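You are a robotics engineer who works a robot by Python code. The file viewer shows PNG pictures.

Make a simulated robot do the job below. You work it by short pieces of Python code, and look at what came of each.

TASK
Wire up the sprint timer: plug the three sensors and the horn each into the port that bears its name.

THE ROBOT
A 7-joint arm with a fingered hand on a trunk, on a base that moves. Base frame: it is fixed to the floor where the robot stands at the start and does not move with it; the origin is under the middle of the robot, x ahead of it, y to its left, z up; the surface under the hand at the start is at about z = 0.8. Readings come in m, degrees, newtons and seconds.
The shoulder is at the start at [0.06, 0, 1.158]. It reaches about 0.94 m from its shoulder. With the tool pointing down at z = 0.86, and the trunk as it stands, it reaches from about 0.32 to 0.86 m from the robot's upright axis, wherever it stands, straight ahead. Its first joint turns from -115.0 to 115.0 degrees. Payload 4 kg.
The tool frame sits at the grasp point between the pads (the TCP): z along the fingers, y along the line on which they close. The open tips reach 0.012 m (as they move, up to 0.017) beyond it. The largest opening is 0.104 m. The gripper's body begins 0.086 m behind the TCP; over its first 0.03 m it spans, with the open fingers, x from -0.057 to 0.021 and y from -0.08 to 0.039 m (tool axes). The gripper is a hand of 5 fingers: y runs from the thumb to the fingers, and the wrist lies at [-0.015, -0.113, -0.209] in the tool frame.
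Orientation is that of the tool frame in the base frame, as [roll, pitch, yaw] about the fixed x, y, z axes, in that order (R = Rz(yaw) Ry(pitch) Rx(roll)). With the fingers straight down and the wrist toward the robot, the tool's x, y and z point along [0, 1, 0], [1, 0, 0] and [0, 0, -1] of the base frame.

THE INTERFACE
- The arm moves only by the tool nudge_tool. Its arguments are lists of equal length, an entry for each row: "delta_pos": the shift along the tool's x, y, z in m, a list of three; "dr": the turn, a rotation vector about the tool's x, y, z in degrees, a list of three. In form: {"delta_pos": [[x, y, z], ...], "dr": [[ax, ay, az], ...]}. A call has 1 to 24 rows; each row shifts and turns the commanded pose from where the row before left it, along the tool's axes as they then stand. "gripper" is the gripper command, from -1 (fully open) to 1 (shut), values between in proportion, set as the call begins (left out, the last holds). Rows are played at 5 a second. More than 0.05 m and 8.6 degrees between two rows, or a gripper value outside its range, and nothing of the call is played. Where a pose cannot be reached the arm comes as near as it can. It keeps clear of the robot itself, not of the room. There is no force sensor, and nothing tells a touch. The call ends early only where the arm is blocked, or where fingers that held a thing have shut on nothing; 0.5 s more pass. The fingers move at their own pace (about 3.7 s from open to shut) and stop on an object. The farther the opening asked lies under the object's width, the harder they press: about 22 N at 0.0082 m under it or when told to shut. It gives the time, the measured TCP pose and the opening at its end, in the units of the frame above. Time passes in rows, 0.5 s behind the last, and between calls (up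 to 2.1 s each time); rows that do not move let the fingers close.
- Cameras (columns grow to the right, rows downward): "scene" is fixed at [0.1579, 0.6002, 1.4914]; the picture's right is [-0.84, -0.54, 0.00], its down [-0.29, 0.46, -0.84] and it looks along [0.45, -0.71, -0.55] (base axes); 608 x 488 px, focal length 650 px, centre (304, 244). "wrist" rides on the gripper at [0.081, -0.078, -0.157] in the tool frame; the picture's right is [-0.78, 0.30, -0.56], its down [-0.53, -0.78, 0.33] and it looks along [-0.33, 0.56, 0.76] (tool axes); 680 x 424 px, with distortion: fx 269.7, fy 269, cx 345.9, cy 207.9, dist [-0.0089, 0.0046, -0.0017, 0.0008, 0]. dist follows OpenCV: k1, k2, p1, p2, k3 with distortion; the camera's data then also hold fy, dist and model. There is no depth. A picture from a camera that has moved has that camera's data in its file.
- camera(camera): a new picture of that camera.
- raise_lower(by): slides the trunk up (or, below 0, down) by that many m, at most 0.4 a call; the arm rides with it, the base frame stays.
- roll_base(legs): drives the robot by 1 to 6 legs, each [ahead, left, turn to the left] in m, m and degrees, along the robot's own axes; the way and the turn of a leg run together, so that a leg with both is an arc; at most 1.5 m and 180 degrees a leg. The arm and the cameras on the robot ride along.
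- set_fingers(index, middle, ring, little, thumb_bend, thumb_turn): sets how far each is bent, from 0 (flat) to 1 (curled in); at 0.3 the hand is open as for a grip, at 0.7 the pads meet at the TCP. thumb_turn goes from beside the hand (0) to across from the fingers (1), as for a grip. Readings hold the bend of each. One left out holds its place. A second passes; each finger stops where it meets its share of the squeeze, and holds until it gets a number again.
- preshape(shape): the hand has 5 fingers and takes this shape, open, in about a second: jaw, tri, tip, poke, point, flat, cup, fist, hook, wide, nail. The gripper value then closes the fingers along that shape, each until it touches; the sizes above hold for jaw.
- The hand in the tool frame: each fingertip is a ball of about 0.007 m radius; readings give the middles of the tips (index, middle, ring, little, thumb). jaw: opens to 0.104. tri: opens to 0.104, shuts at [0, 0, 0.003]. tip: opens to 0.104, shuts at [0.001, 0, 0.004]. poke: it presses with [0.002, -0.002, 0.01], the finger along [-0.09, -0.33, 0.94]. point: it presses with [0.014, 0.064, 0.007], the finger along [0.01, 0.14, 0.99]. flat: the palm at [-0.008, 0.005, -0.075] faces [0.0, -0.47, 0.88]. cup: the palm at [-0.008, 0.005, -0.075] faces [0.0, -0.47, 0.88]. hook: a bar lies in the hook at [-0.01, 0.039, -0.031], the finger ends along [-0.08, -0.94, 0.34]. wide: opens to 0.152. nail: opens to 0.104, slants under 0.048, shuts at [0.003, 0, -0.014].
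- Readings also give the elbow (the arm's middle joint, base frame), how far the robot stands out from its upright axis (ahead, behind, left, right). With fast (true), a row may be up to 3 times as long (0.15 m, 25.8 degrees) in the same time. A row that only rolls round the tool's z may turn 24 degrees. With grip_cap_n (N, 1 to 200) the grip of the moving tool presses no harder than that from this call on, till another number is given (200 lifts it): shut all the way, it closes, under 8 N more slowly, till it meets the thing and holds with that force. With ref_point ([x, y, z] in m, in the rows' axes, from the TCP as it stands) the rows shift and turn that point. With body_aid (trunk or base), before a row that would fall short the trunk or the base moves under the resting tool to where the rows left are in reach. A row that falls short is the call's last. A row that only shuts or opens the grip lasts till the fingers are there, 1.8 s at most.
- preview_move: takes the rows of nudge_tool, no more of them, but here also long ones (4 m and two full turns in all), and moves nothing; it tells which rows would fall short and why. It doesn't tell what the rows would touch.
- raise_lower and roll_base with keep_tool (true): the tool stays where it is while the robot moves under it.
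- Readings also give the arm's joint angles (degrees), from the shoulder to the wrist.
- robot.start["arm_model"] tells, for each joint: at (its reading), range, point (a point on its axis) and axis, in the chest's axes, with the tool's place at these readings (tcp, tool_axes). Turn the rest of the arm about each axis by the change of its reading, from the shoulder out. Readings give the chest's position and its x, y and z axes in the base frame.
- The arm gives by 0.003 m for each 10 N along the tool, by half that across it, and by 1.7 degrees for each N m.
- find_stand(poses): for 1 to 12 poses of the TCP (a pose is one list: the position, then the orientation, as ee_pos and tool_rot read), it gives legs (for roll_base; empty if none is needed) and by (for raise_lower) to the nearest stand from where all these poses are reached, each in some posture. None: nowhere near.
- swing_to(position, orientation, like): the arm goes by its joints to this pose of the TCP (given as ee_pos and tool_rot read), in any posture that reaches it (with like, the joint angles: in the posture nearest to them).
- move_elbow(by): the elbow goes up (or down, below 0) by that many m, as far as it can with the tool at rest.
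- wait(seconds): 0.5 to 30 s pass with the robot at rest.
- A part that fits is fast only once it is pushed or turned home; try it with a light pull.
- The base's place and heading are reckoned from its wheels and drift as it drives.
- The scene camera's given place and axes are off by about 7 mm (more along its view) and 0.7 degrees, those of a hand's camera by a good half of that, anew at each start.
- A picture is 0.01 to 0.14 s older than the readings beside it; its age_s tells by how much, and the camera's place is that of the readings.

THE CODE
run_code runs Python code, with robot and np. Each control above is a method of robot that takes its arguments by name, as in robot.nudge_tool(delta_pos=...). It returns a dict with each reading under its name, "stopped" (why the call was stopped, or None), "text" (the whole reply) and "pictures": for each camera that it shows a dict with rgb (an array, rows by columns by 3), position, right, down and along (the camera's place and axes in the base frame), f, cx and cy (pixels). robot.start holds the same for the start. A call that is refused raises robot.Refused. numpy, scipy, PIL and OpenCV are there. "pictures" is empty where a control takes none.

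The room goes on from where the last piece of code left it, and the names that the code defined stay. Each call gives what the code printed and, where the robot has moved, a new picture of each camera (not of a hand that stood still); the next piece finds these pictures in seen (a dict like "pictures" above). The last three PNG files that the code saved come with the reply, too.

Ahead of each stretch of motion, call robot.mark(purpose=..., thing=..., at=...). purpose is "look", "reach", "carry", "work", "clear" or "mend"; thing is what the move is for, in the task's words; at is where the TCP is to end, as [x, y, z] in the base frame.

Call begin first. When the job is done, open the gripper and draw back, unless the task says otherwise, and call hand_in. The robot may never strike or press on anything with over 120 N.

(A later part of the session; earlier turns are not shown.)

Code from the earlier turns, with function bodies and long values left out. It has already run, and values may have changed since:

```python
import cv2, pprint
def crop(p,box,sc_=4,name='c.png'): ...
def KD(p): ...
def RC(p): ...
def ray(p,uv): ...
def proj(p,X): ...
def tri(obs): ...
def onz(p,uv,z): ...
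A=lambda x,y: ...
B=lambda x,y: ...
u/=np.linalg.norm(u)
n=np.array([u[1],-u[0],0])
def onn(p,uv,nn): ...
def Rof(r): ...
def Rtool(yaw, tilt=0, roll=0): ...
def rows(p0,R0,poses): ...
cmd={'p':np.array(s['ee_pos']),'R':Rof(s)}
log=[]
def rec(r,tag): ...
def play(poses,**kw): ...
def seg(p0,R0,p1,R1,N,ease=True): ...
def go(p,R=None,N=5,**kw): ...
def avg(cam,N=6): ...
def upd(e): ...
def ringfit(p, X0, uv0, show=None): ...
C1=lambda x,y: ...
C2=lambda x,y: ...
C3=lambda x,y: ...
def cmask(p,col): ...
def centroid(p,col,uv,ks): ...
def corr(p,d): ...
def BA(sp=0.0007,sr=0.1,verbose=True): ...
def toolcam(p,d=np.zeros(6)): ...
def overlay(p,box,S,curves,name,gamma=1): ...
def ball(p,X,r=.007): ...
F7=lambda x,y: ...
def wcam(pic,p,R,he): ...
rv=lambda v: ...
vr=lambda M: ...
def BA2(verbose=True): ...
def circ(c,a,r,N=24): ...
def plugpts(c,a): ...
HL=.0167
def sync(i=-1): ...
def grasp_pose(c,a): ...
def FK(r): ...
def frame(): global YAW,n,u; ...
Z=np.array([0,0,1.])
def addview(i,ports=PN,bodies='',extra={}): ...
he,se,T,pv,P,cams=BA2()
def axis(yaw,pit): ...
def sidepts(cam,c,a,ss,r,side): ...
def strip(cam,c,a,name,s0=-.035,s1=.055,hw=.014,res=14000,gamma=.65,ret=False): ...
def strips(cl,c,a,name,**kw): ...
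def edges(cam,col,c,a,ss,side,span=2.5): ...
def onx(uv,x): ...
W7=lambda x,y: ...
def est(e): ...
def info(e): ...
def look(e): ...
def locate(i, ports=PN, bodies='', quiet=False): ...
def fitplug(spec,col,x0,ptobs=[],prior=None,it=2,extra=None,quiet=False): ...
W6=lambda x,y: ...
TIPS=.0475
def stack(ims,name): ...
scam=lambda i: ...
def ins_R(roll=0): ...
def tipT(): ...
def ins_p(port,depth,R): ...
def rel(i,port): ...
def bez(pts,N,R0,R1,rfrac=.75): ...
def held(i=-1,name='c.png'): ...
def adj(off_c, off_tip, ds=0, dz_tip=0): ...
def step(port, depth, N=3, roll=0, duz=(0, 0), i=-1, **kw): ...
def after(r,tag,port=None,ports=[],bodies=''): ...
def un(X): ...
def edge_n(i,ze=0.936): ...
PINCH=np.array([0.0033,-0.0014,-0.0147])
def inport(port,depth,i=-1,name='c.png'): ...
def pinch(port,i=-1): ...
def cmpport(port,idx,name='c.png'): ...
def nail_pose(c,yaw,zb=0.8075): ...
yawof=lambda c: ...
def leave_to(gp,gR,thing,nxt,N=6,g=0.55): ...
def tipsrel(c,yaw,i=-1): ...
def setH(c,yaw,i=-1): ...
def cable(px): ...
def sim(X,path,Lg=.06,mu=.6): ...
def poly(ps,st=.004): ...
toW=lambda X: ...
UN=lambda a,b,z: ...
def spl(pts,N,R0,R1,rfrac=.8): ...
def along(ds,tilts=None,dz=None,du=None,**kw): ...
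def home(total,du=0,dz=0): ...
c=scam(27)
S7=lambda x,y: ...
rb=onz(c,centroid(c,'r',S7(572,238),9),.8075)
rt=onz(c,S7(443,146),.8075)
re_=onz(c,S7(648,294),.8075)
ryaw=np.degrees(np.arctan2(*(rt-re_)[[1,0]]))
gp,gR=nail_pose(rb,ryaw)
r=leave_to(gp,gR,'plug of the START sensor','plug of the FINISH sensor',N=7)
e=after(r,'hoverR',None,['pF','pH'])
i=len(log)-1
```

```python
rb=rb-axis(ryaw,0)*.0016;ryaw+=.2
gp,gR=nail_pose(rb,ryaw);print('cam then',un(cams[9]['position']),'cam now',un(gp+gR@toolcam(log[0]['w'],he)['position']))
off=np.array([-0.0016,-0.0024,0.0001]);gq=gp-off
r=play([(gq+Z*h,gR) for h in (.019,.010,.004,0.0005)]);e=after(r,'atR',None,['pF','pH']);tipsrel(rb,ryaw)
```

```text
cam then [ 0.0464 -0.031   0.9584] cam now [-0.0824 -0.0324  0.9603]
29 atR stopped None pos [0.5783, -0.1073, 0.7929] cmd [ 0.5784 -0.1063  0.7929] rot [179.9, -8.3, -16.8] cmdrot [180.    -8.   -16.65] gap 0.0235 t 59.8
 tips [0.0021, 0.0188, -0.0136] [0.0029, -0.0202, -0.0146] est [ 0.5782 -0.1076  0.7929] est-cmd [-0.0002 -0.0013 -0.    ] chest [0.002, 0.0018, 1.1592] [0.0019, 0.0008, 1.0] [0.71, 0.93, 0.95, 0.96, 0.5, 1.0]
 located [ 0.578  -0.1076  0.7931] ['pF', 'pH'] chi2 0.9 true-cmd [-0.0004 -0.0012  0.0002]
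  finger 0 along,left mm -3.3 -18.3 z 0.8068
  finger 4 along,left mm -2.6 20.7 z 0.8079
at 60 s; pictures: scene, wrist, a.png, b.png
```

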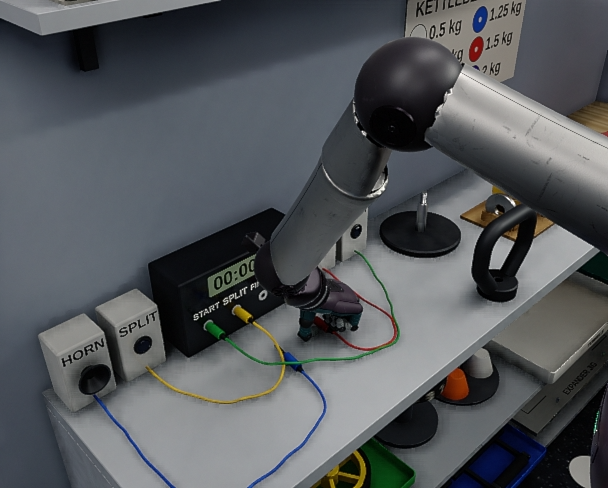

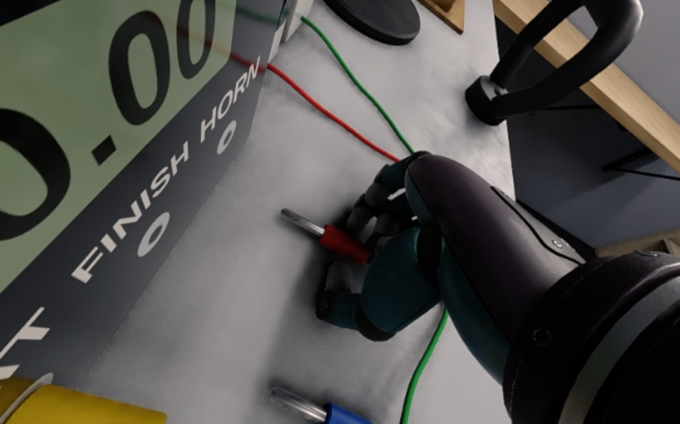

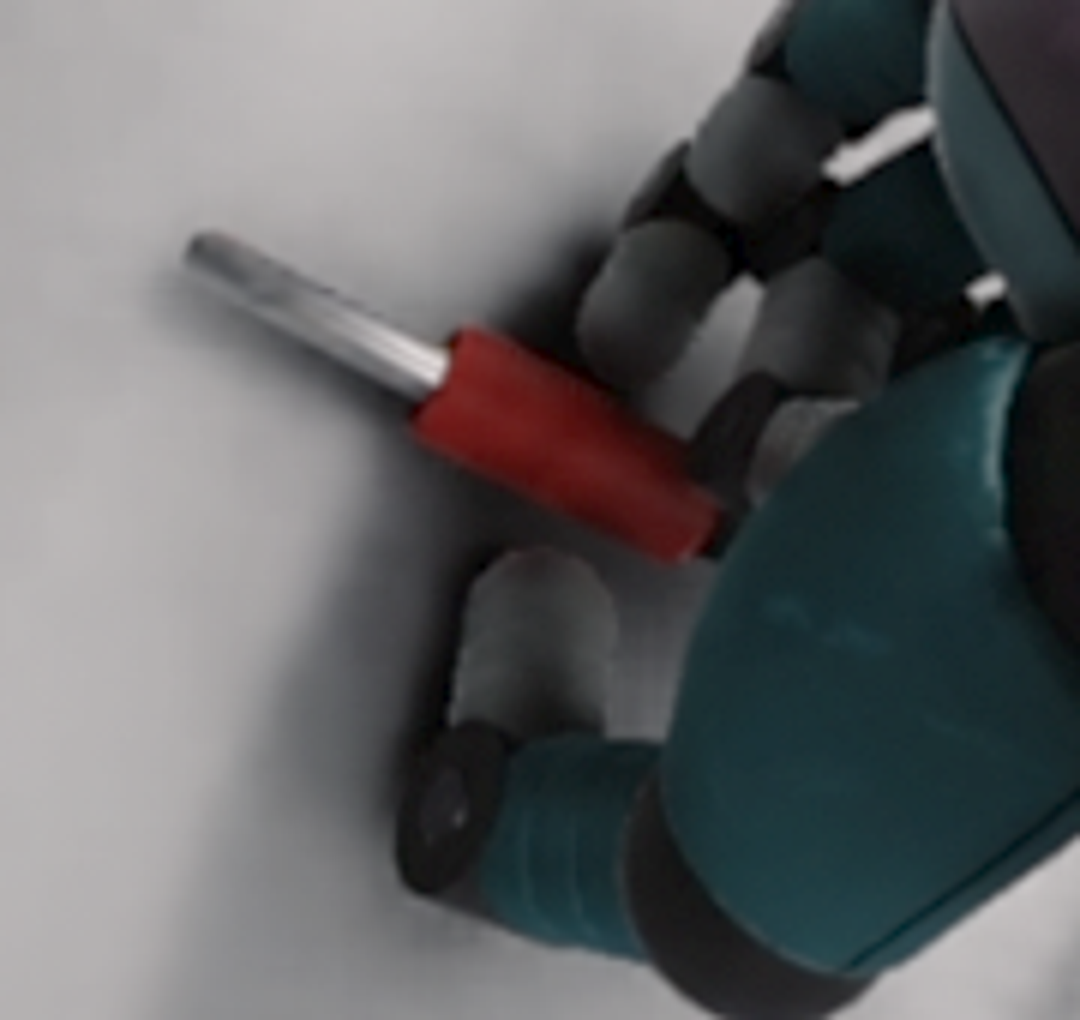

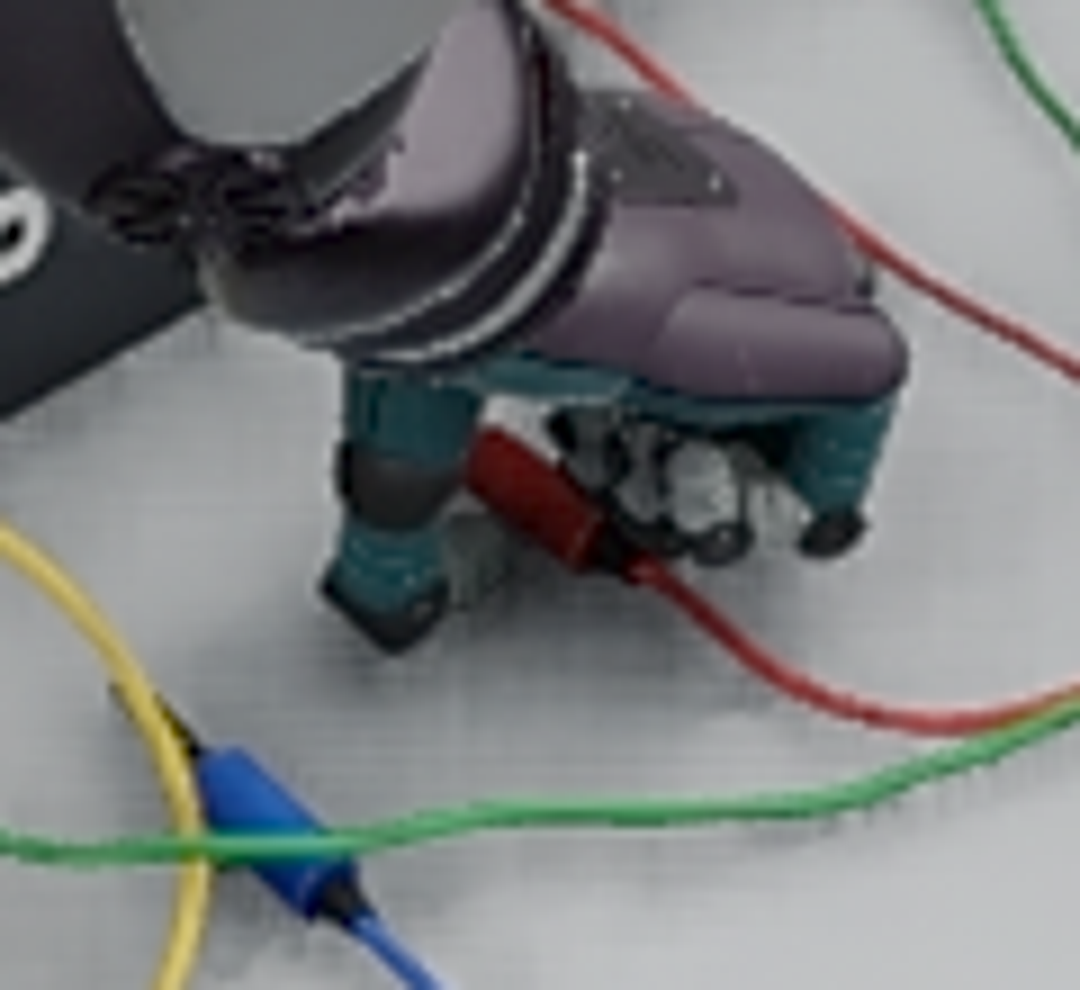

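```python
q=cmd['p']+[-0.0003,-0.0003,-0.0014]
r=play([(q,cmd['R'])]*5,gripper=1,grip_cap_n=5);e=after(r,'closedR',None,['pF','pH']);tipsrel(rb,ryaw)
setH(rb,ryaw);held()
tc=toolcam(log[23]['w'],he)
print('thumb IP closed',onx(W6(468,750),.011),'open',onx(W6(445,800),.011))
```

```text
30 closedR stopped None pos [0.577, -0.1075, 0.7921] cmd [ 0.5781 -0.1066  0.7915] rot [179.8, -8.3, -16.8] cmdrot [180.    -8.   -16.65] gap 0.0093 t 61.3
 tips [0.0038, 0.0106, -0.0142] [0.0039, -0.0134, -0.0153] est [ 0.5769 -0.1081  0.7925] est-cmd [-0.0012 -0.0015  0.001 ] chest [0.0017, 0.0018, 1.1591] [0.0017, 0.0009, 1.0] [0.74, 0.97, 0.99, 0.99, 0.5, 1.0]
 located [ 0.5767 -0.1077  0.7924] ['pF', 'pH'] chi2 1.4 true-cmd [-0.0014 -0.0011  0.0009]
  finger 0 along,left mm -2.9 -10.6 z 0.807
  finger 4 along,left mm -2.9 13.4 z 0.8081
thumb IP closed [ 0.011  -0.0379 -0.024 ] open [ 0.011  -0.0426 -0.0229]
at 61 s; pictures: scene, wrist, a.png, b.png, c.png
```

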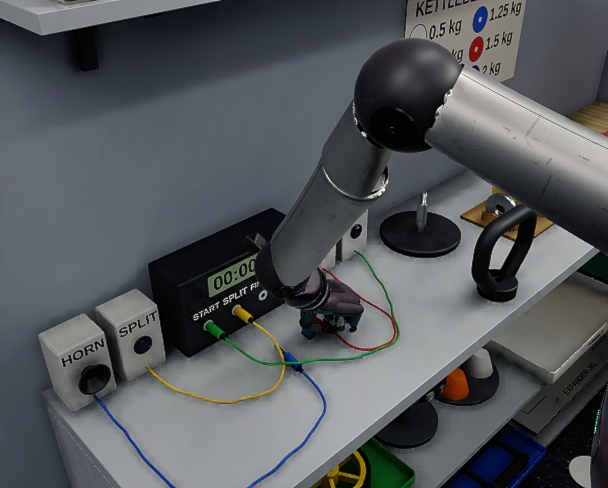

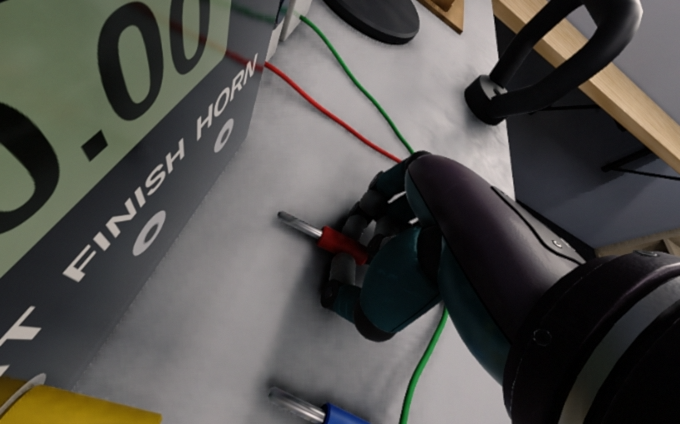

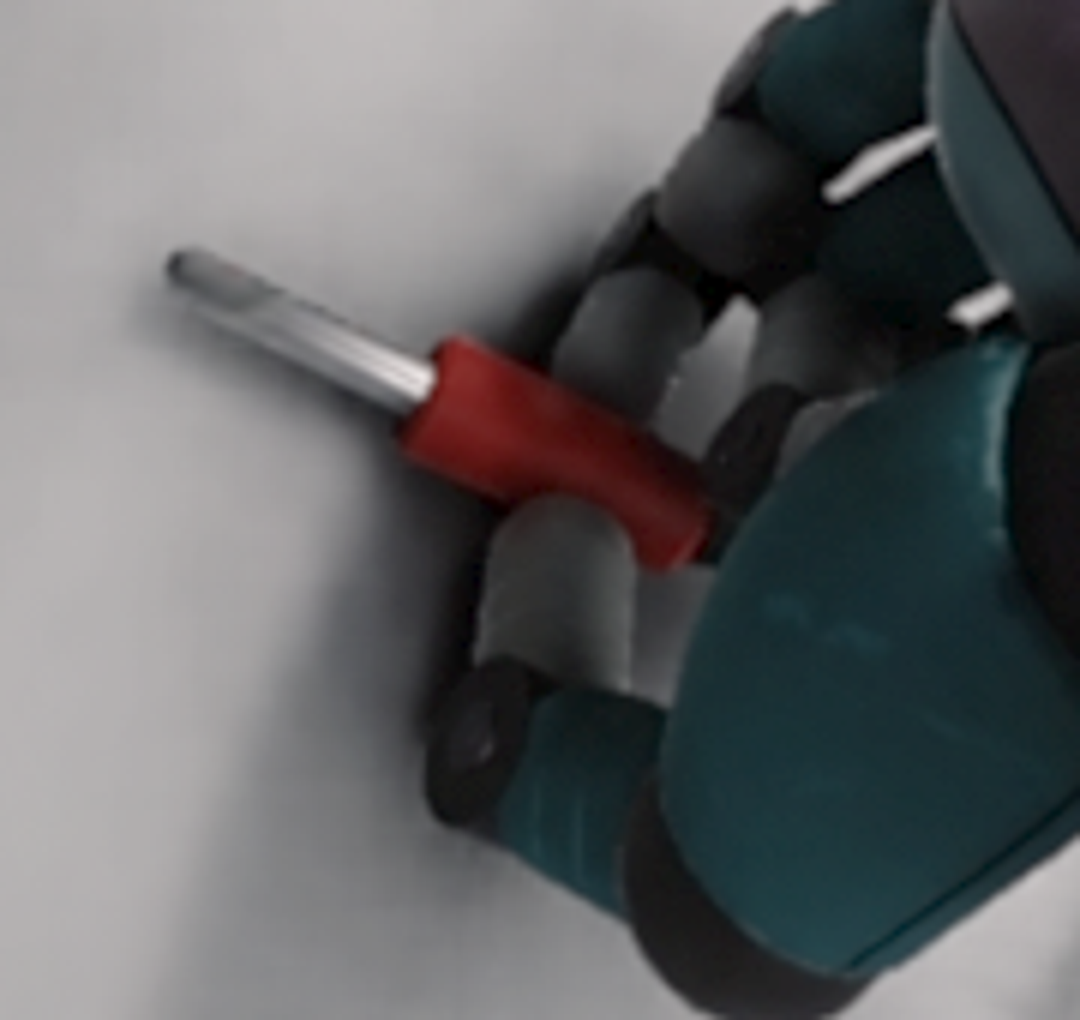

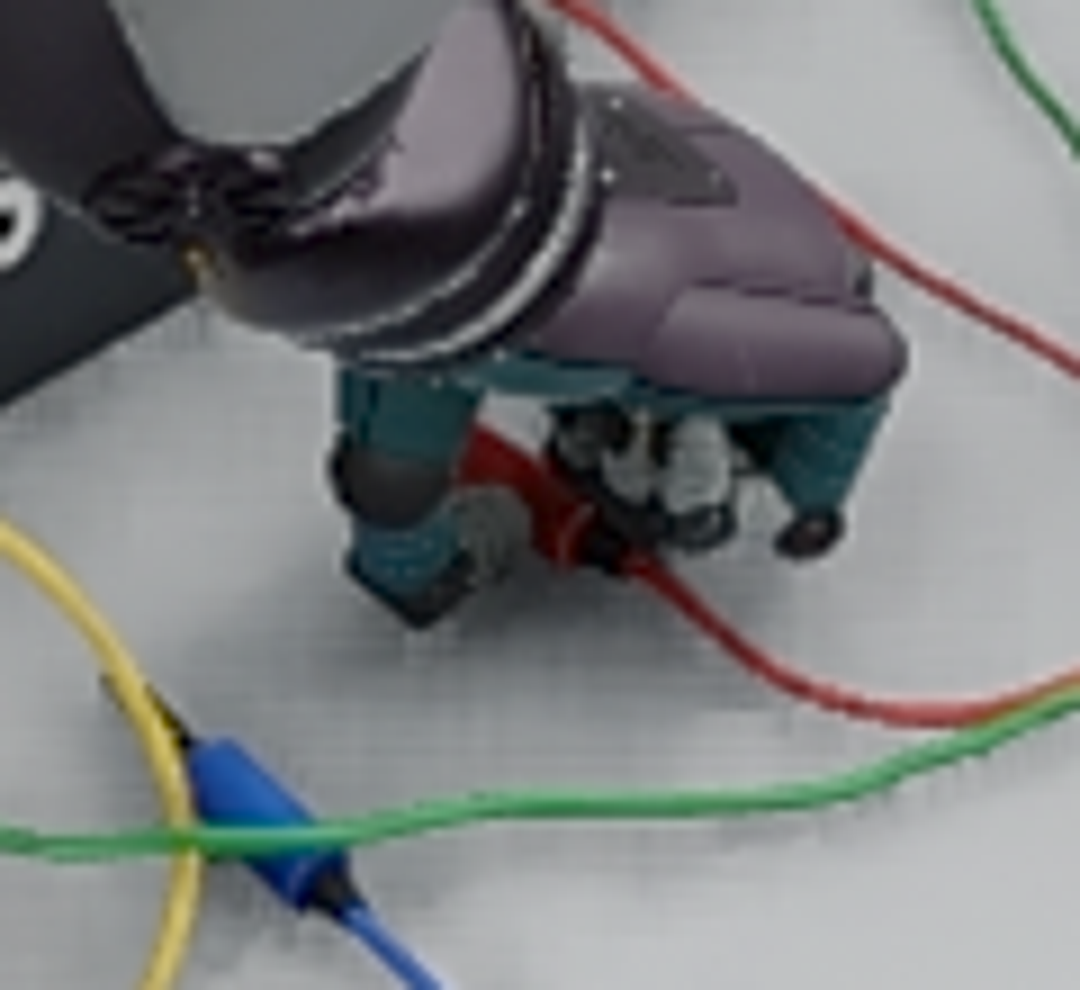

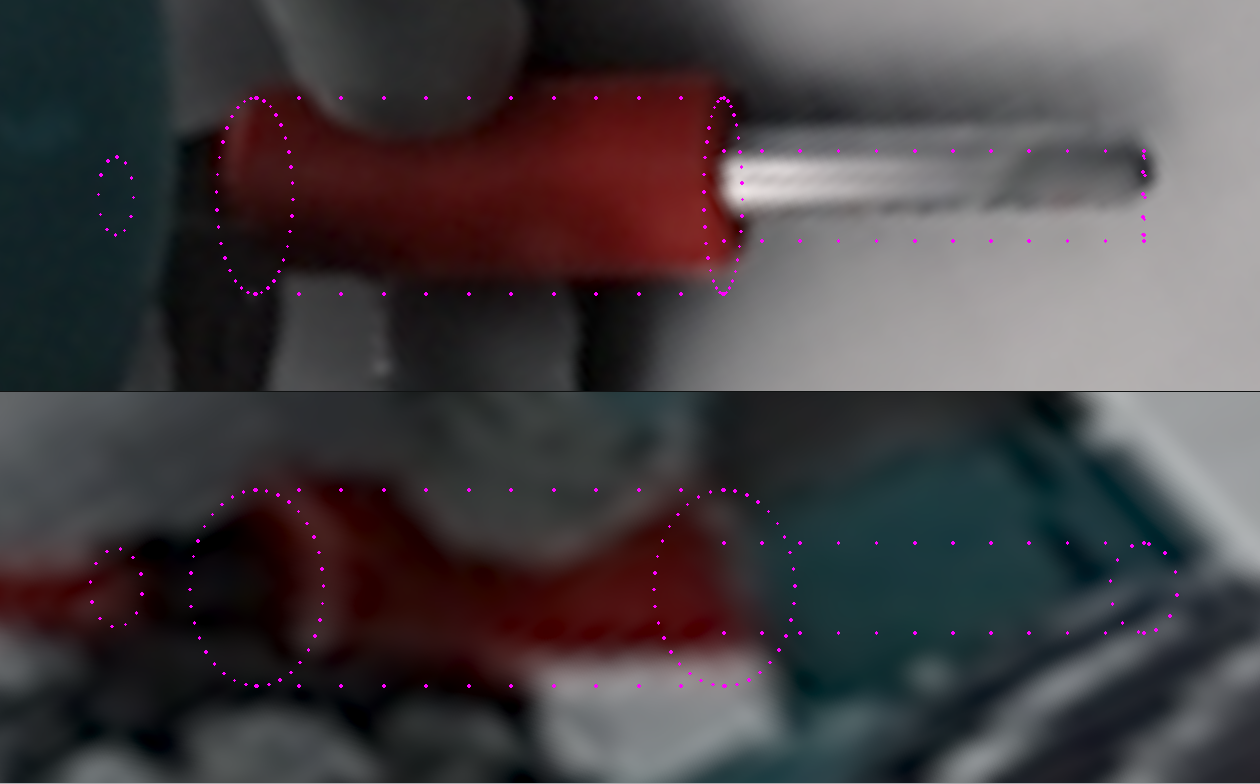

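```python
adj(-22,-30)
RL=10;Ri=ins_R(RL);tg=ins_p('pF',-.024,Ri)-np.array([-.0015,-.0012,-.0003])
robot.mark(purpose='carry',thing='plug of the FINISH sensor',at=ins_p('pF',-.003,Ri).tolist())
c0=cmd['p'].copy();R0=cmd['R'].copy()
poses=[(c0+Z*h,R0) for h in (.006,.014,.022)]
poses+=bez([c0+Z*.026,c0+Z*.042,tg-n*.02,tg-n*.008],6,R0,Ri)+[(tg-n*.003,Ri),(tg,Ri)]
e=after(play(poses),'preR','pF',['pF','pH'])
```

```text
{'c': array([ 0.0067, -0.0018, -0.0141]), 'a': array([ 0.9895, -0.0157,  0.1436])}
31 preR stopped None pos [0.6039, -0.0624, 0.83] cmd [ 0.606  -0.0617  0.8313] rot [-169.8, -8.3, -16.3] cmdrot [-169.9    -7.97  -16.39] gap 0.0093 t 64.1
 tips [0.0036, 0.0109, -0.0139] [0.003, -0.0135, -0.0146] est [ 0.6031 -0.0624  0.8301] est-cmd [-0.0028 -0.0008 -0.0012] chest [0.0021, 0.0012, 1.1581] [0.002, 0.0008, 1.0] [0.74, 0.98, 0.99, 1.0, 0.5, 1.0]
 located [ 0.6034 -0.0615  0.8302] ['pF', 'pH'] chi2 6.0 true-cmd [-0.0026  0.0001 -0.0011]
 tip rel port mm u,n,z [  1.09 -25.45  -0.55] axis deg [0.1  0.32]
at 64 s; pictures: scene, wrist, a.png, b.png, c.png
```

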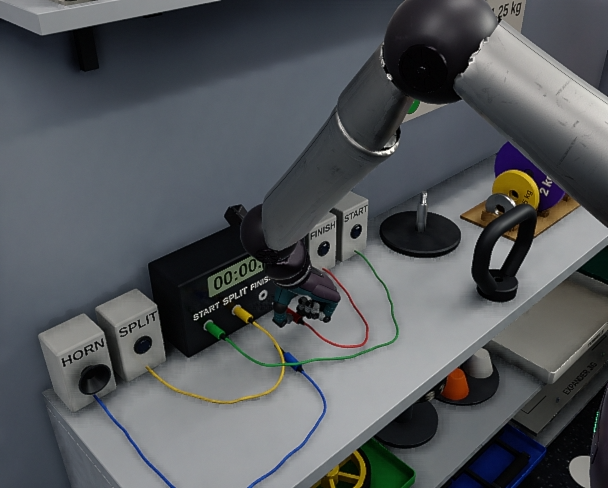

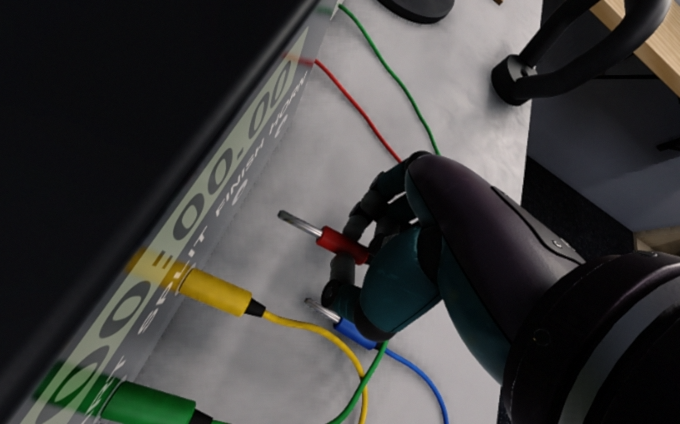

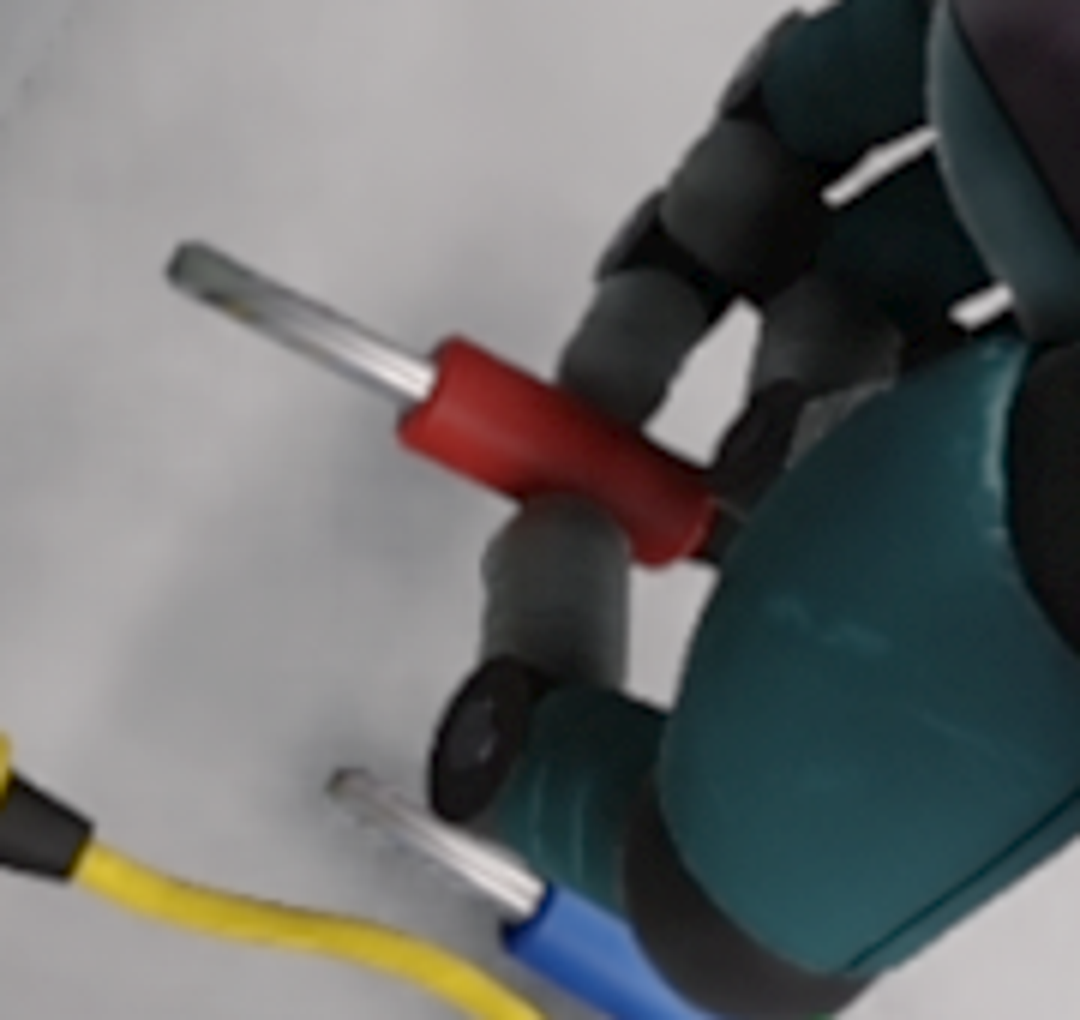

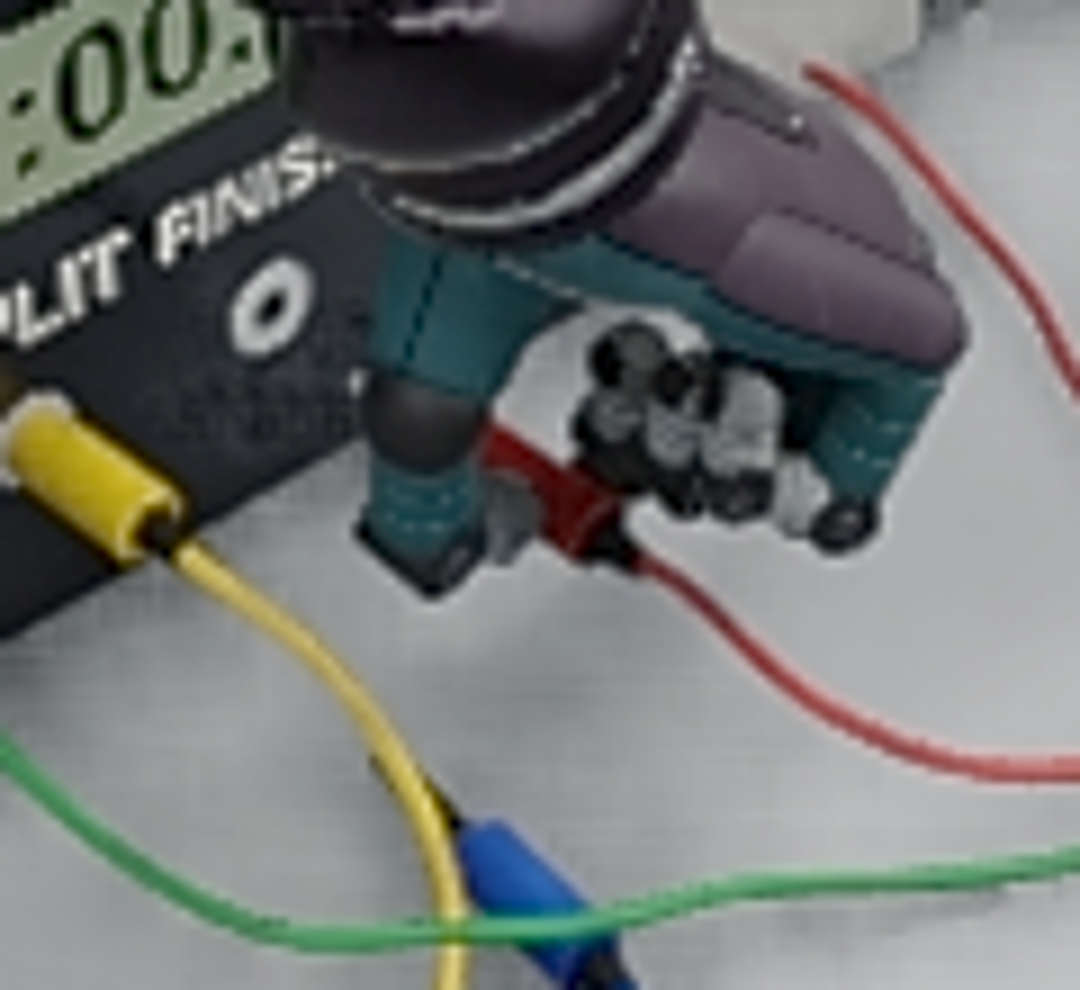

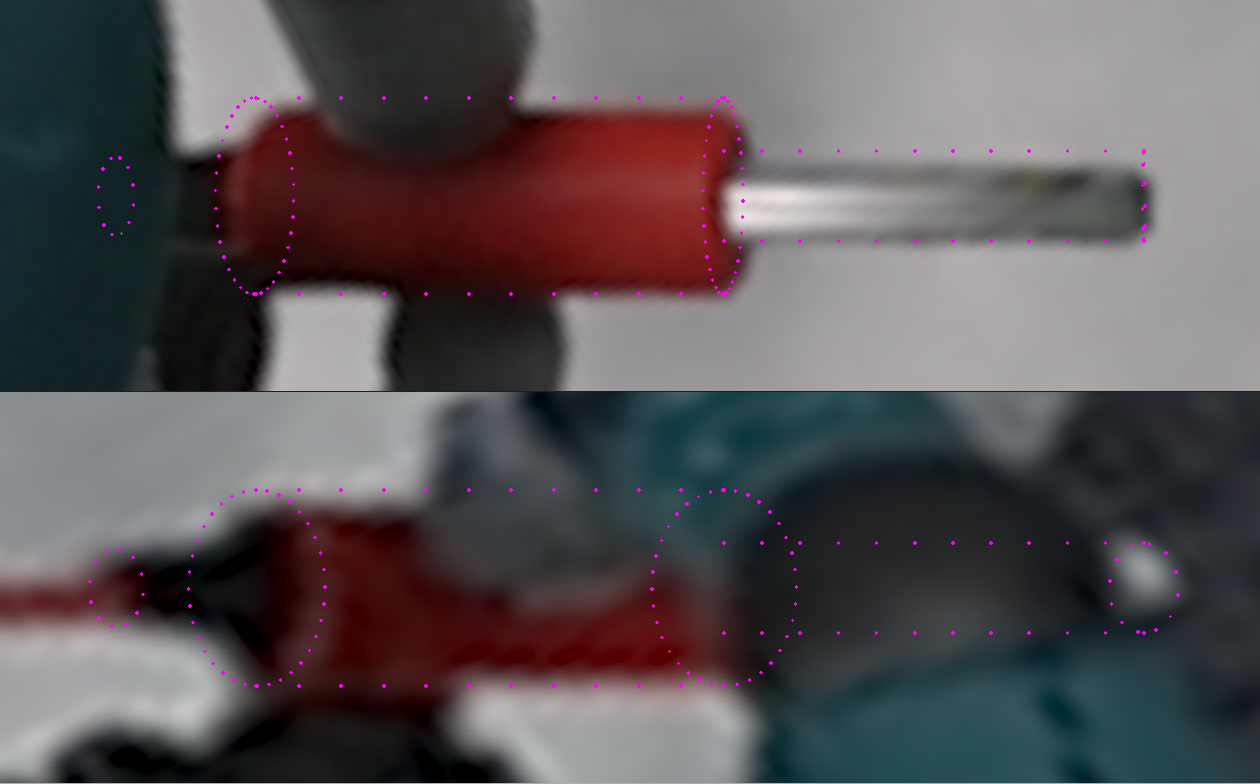

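```python
adj(3,10);rel(-1,'pF')
e=after(step('pF',-.0035,4,roll=RL,duz=(0,0)),'nearR','pF');print(FK(e['r'])[1]-pv[len(log)-1][0],FK(log[-2]['r'])[1]-pv[len(log)-2][0])
```

```text
{'c': array([ 0.0067, -0.0015, -0.0141]), 'a': array([ 0.9896, -0.0038,  0.1436])}
 tip rel port mm u,n,z [  0.3  -25.45  -0.69] axis deg [-0.58  0.2 ]
32 nearR stopped None pos [0.6226, -0.0692, 0.8313] cmd [ 0.627  -0.0678  0.8322] rot [-170.0, -8.2, -15.8] cmdrot [-169.95   -7.78  -15.81] gap 0.0093 t 65.2
 tips [0.0036, 0.0109, -0.0139] [0.003, -0.0135, -0.0146] est [ 0.6229 -0.0693  0.8315] est-cmd [-0.0041 -0.0016 -0.0006] chest [0.0023, 0.0011, 1.1581] [0.0022, 0.0007, 1.0] [0.74, 0.98, 0.99, 1.0, 0.5, 1.0]
 located [ 0.6229 -0.0693  0.8315] [] chi2 0.0 true-cmd [-0.0041 -0.0016 -0.0006]
 tip rel port mm u,n,z [-2.11 -4.63  0.57] axis deg [-0.14  0.07]
[-0.0001  0.0011  0.0007] [-0.0002  0.0001  0.0014]
at 65 s; pictures: scene, wrist, a.png, b.png, c.png
```

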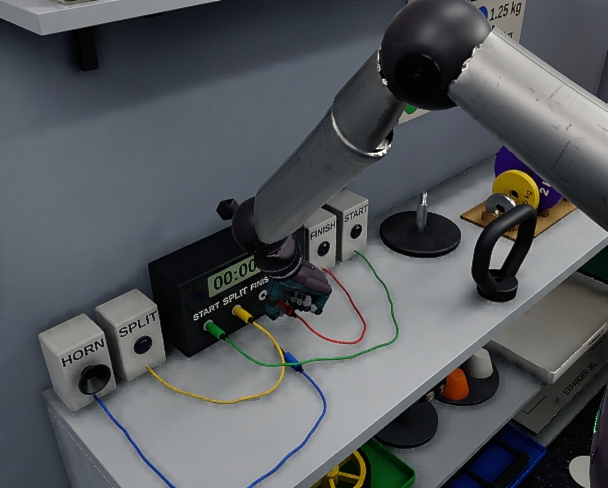

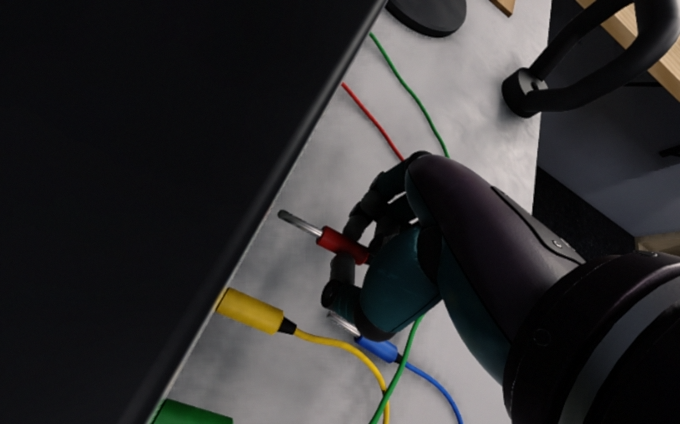

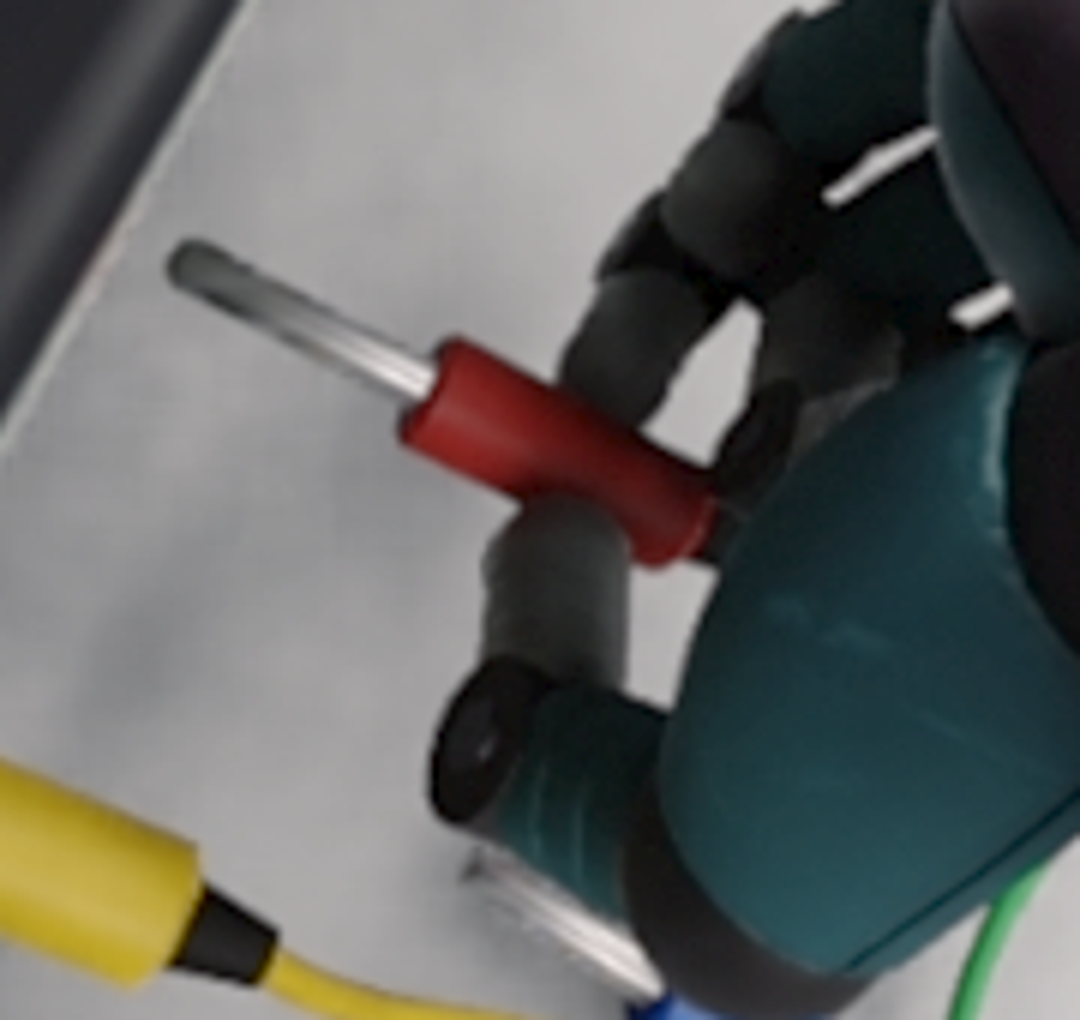

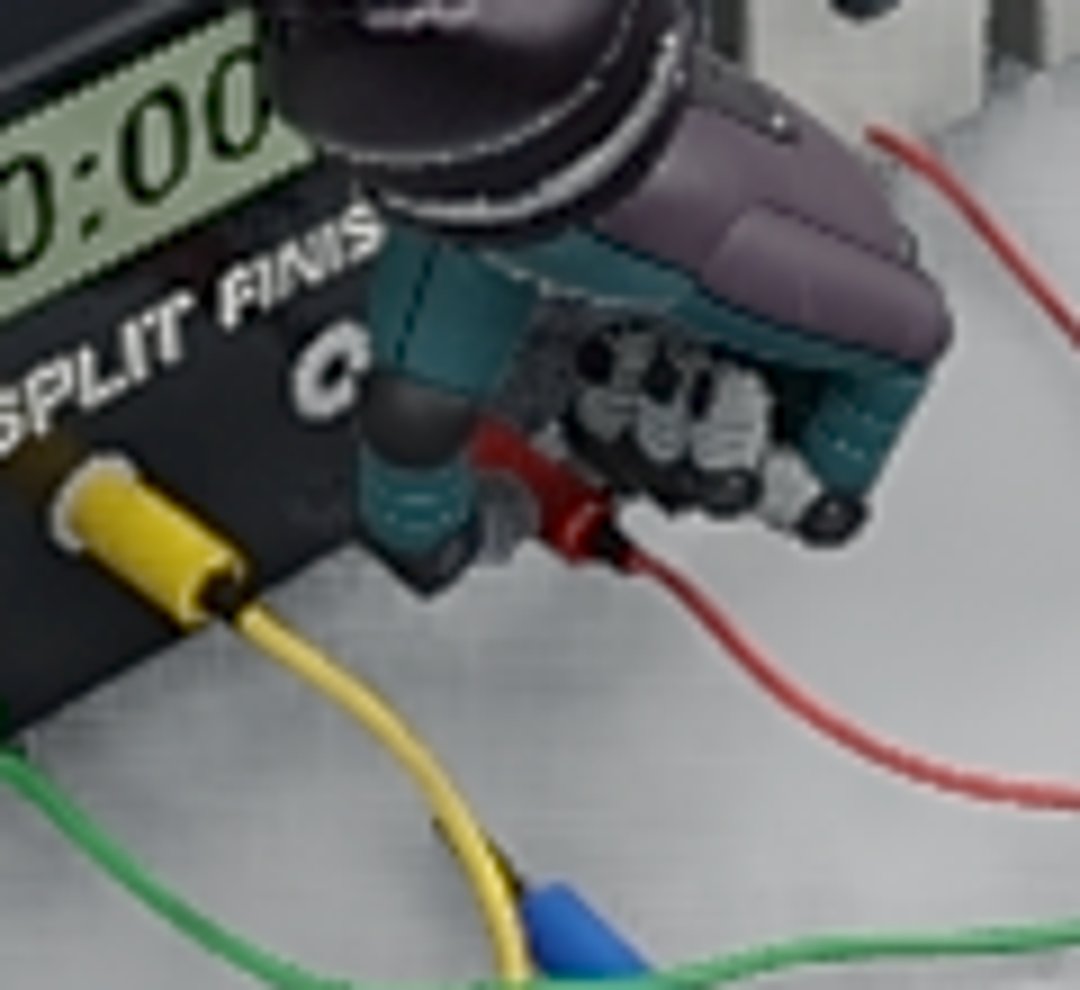

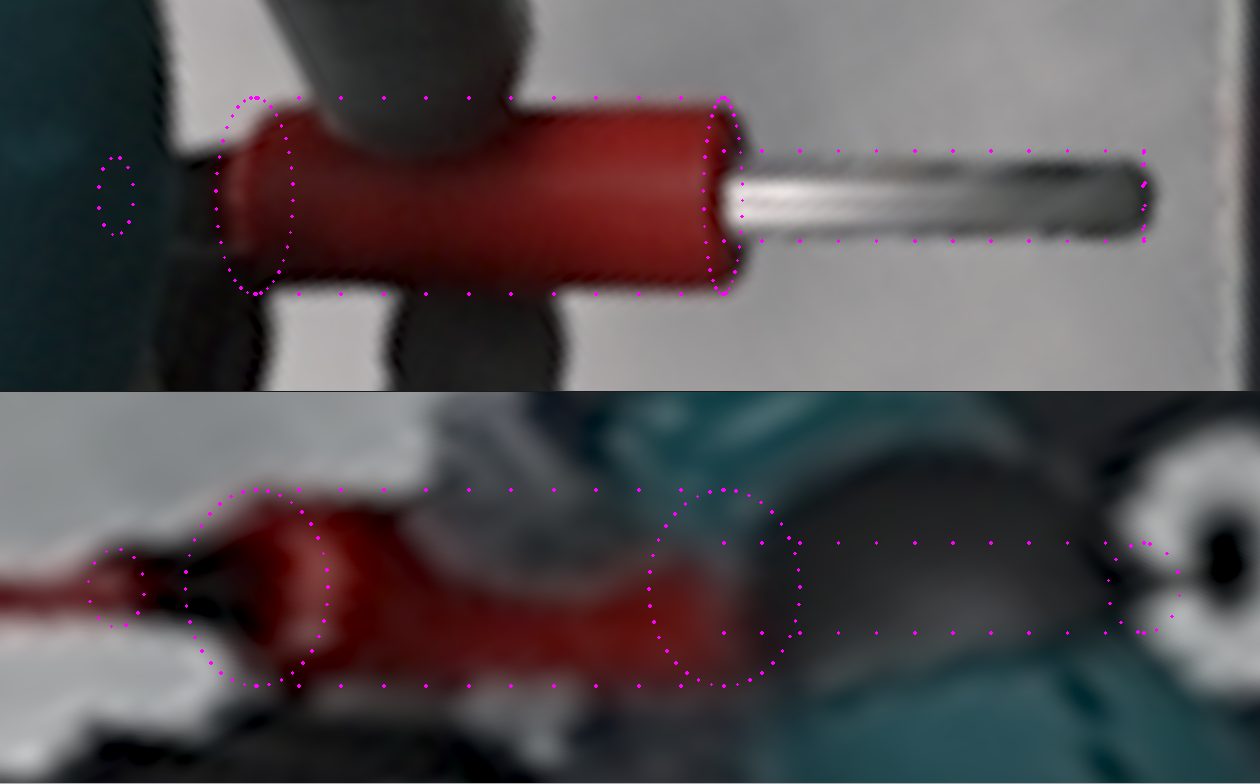

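```python
def shift_vs(i0,i1,c,a,s0=-.034,s1=-.004):
    A_,B_=[np.array(strip_raw(cams[i],c,a,s0,s1)) for i in (i0,i1)]
    g=lambda M:cv2.GaussianBlur((M/M.mean()).astype(np.float32),(0,0),2)
    A_,B_=g(A_),g(B_);m=30;res=cv2.matchTemplate(B_,A_[m:-m,m:-m],cv2.TM_CCOEFF_NORMED);_,v,_,l=cv2.minMaxLoc(res)
    print('landmark seen shifted along,right mm',(l[0]-m)/10,(l[1]-m)/10,'score',round(v,3))
def strip_raw(cam,c,a,s0,s1,hw=.013,res=10000):
    w=np.cross(a,Z);w/=np.linalg.norm(w);ss=np.arange(s0,s1,1/res);ww=np.arange(-hw,hw,1/res)
    d=c-cam['position'];w=np.cross(d,a);w/=np.linalg.norm(w)
    uv=proj(cam,(c+ss[None,:,None]*a+ww[:,None,None]*w).reshape(-1,3)).reshape(len(ww),len(ss),2).astype(np.float32)
    return cv2.remap(cam['rgb'].astype(np.float32),uv[...,0],uv[...,1],cv2.INTER_CUBIC)
shift_vs(31,32,P['pSp']-n*HL,n)
shift_vs(23,24,P['pSp']-n*HL,n,-.028,-.006)
stack([strip(cams[i],P['pSp']-n*HL,n,None,ret=True) for i in (31,32)],'a.png')
```

```text
landmark seen shifted along,right mm -0.4 0.2 score 0.976
landmark seen shifted along,right mm -0.7 0.0 score 0.969
at 65 s; pictures: a.png
```

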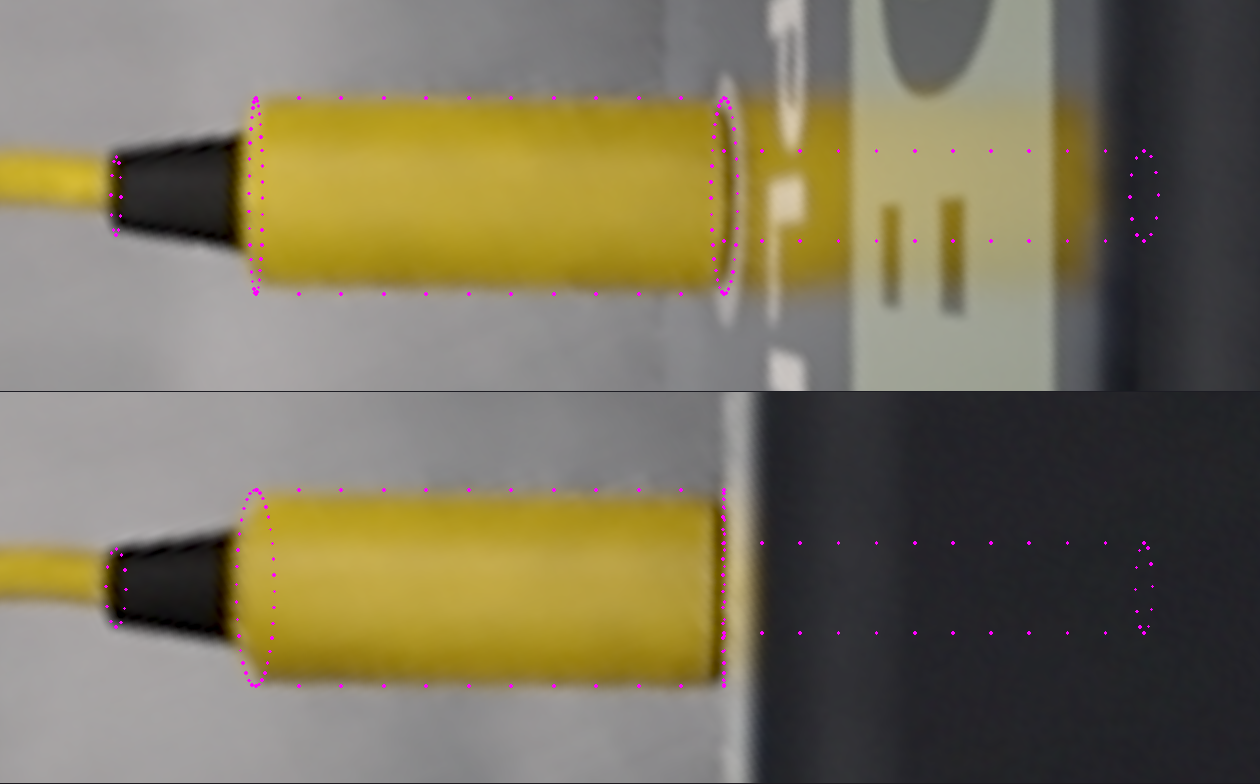

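```python
r=along([.001,.0028],du=[.0013,.0015],dz=[-.0003,-.0004])
e=after(r,'nearR2','pF');shift_vs(31,33,P['pSp']-n*HL,n)
```

```text
33 nearR2 stopped None pos [0.6277, -0.0677, 0.8313] cmd [ 0.6301 -0.067   0.8318] rot [-169.9, -8.2, -15.9] cmdrot [-169.95   -7.78  -15.81] gap 0.0092 t 65.9
 tips [0.0036, 0.0109, -0.0139] [0.003, -0.0135, -0.0146] est [ 0.6277 -0.0678  0.8308] est-cmd [-0.0024 -0.0008 -0.001 ] chest [0.0023, 0.0012, 1.1581] [0.0021, 0.0007, 1.0] [0.74, 0.97, 0.99, 1.0, 0.5, 1.0]
 located [ 0.6277 -0.0678  0.8308] [] chi2 0.0 true-cmd [-0.0024 -0.0008 -0.001 ]
 tip rel port mm u,n,z [ 0.61 -0.31 -0.14] axis deg [-0.07  0.11]
landmark seen shifted along,right mm 0.3 -0.2 score 0.956
at 66 s; pictures: scene, wrist, a.png, b.png, c.png
```

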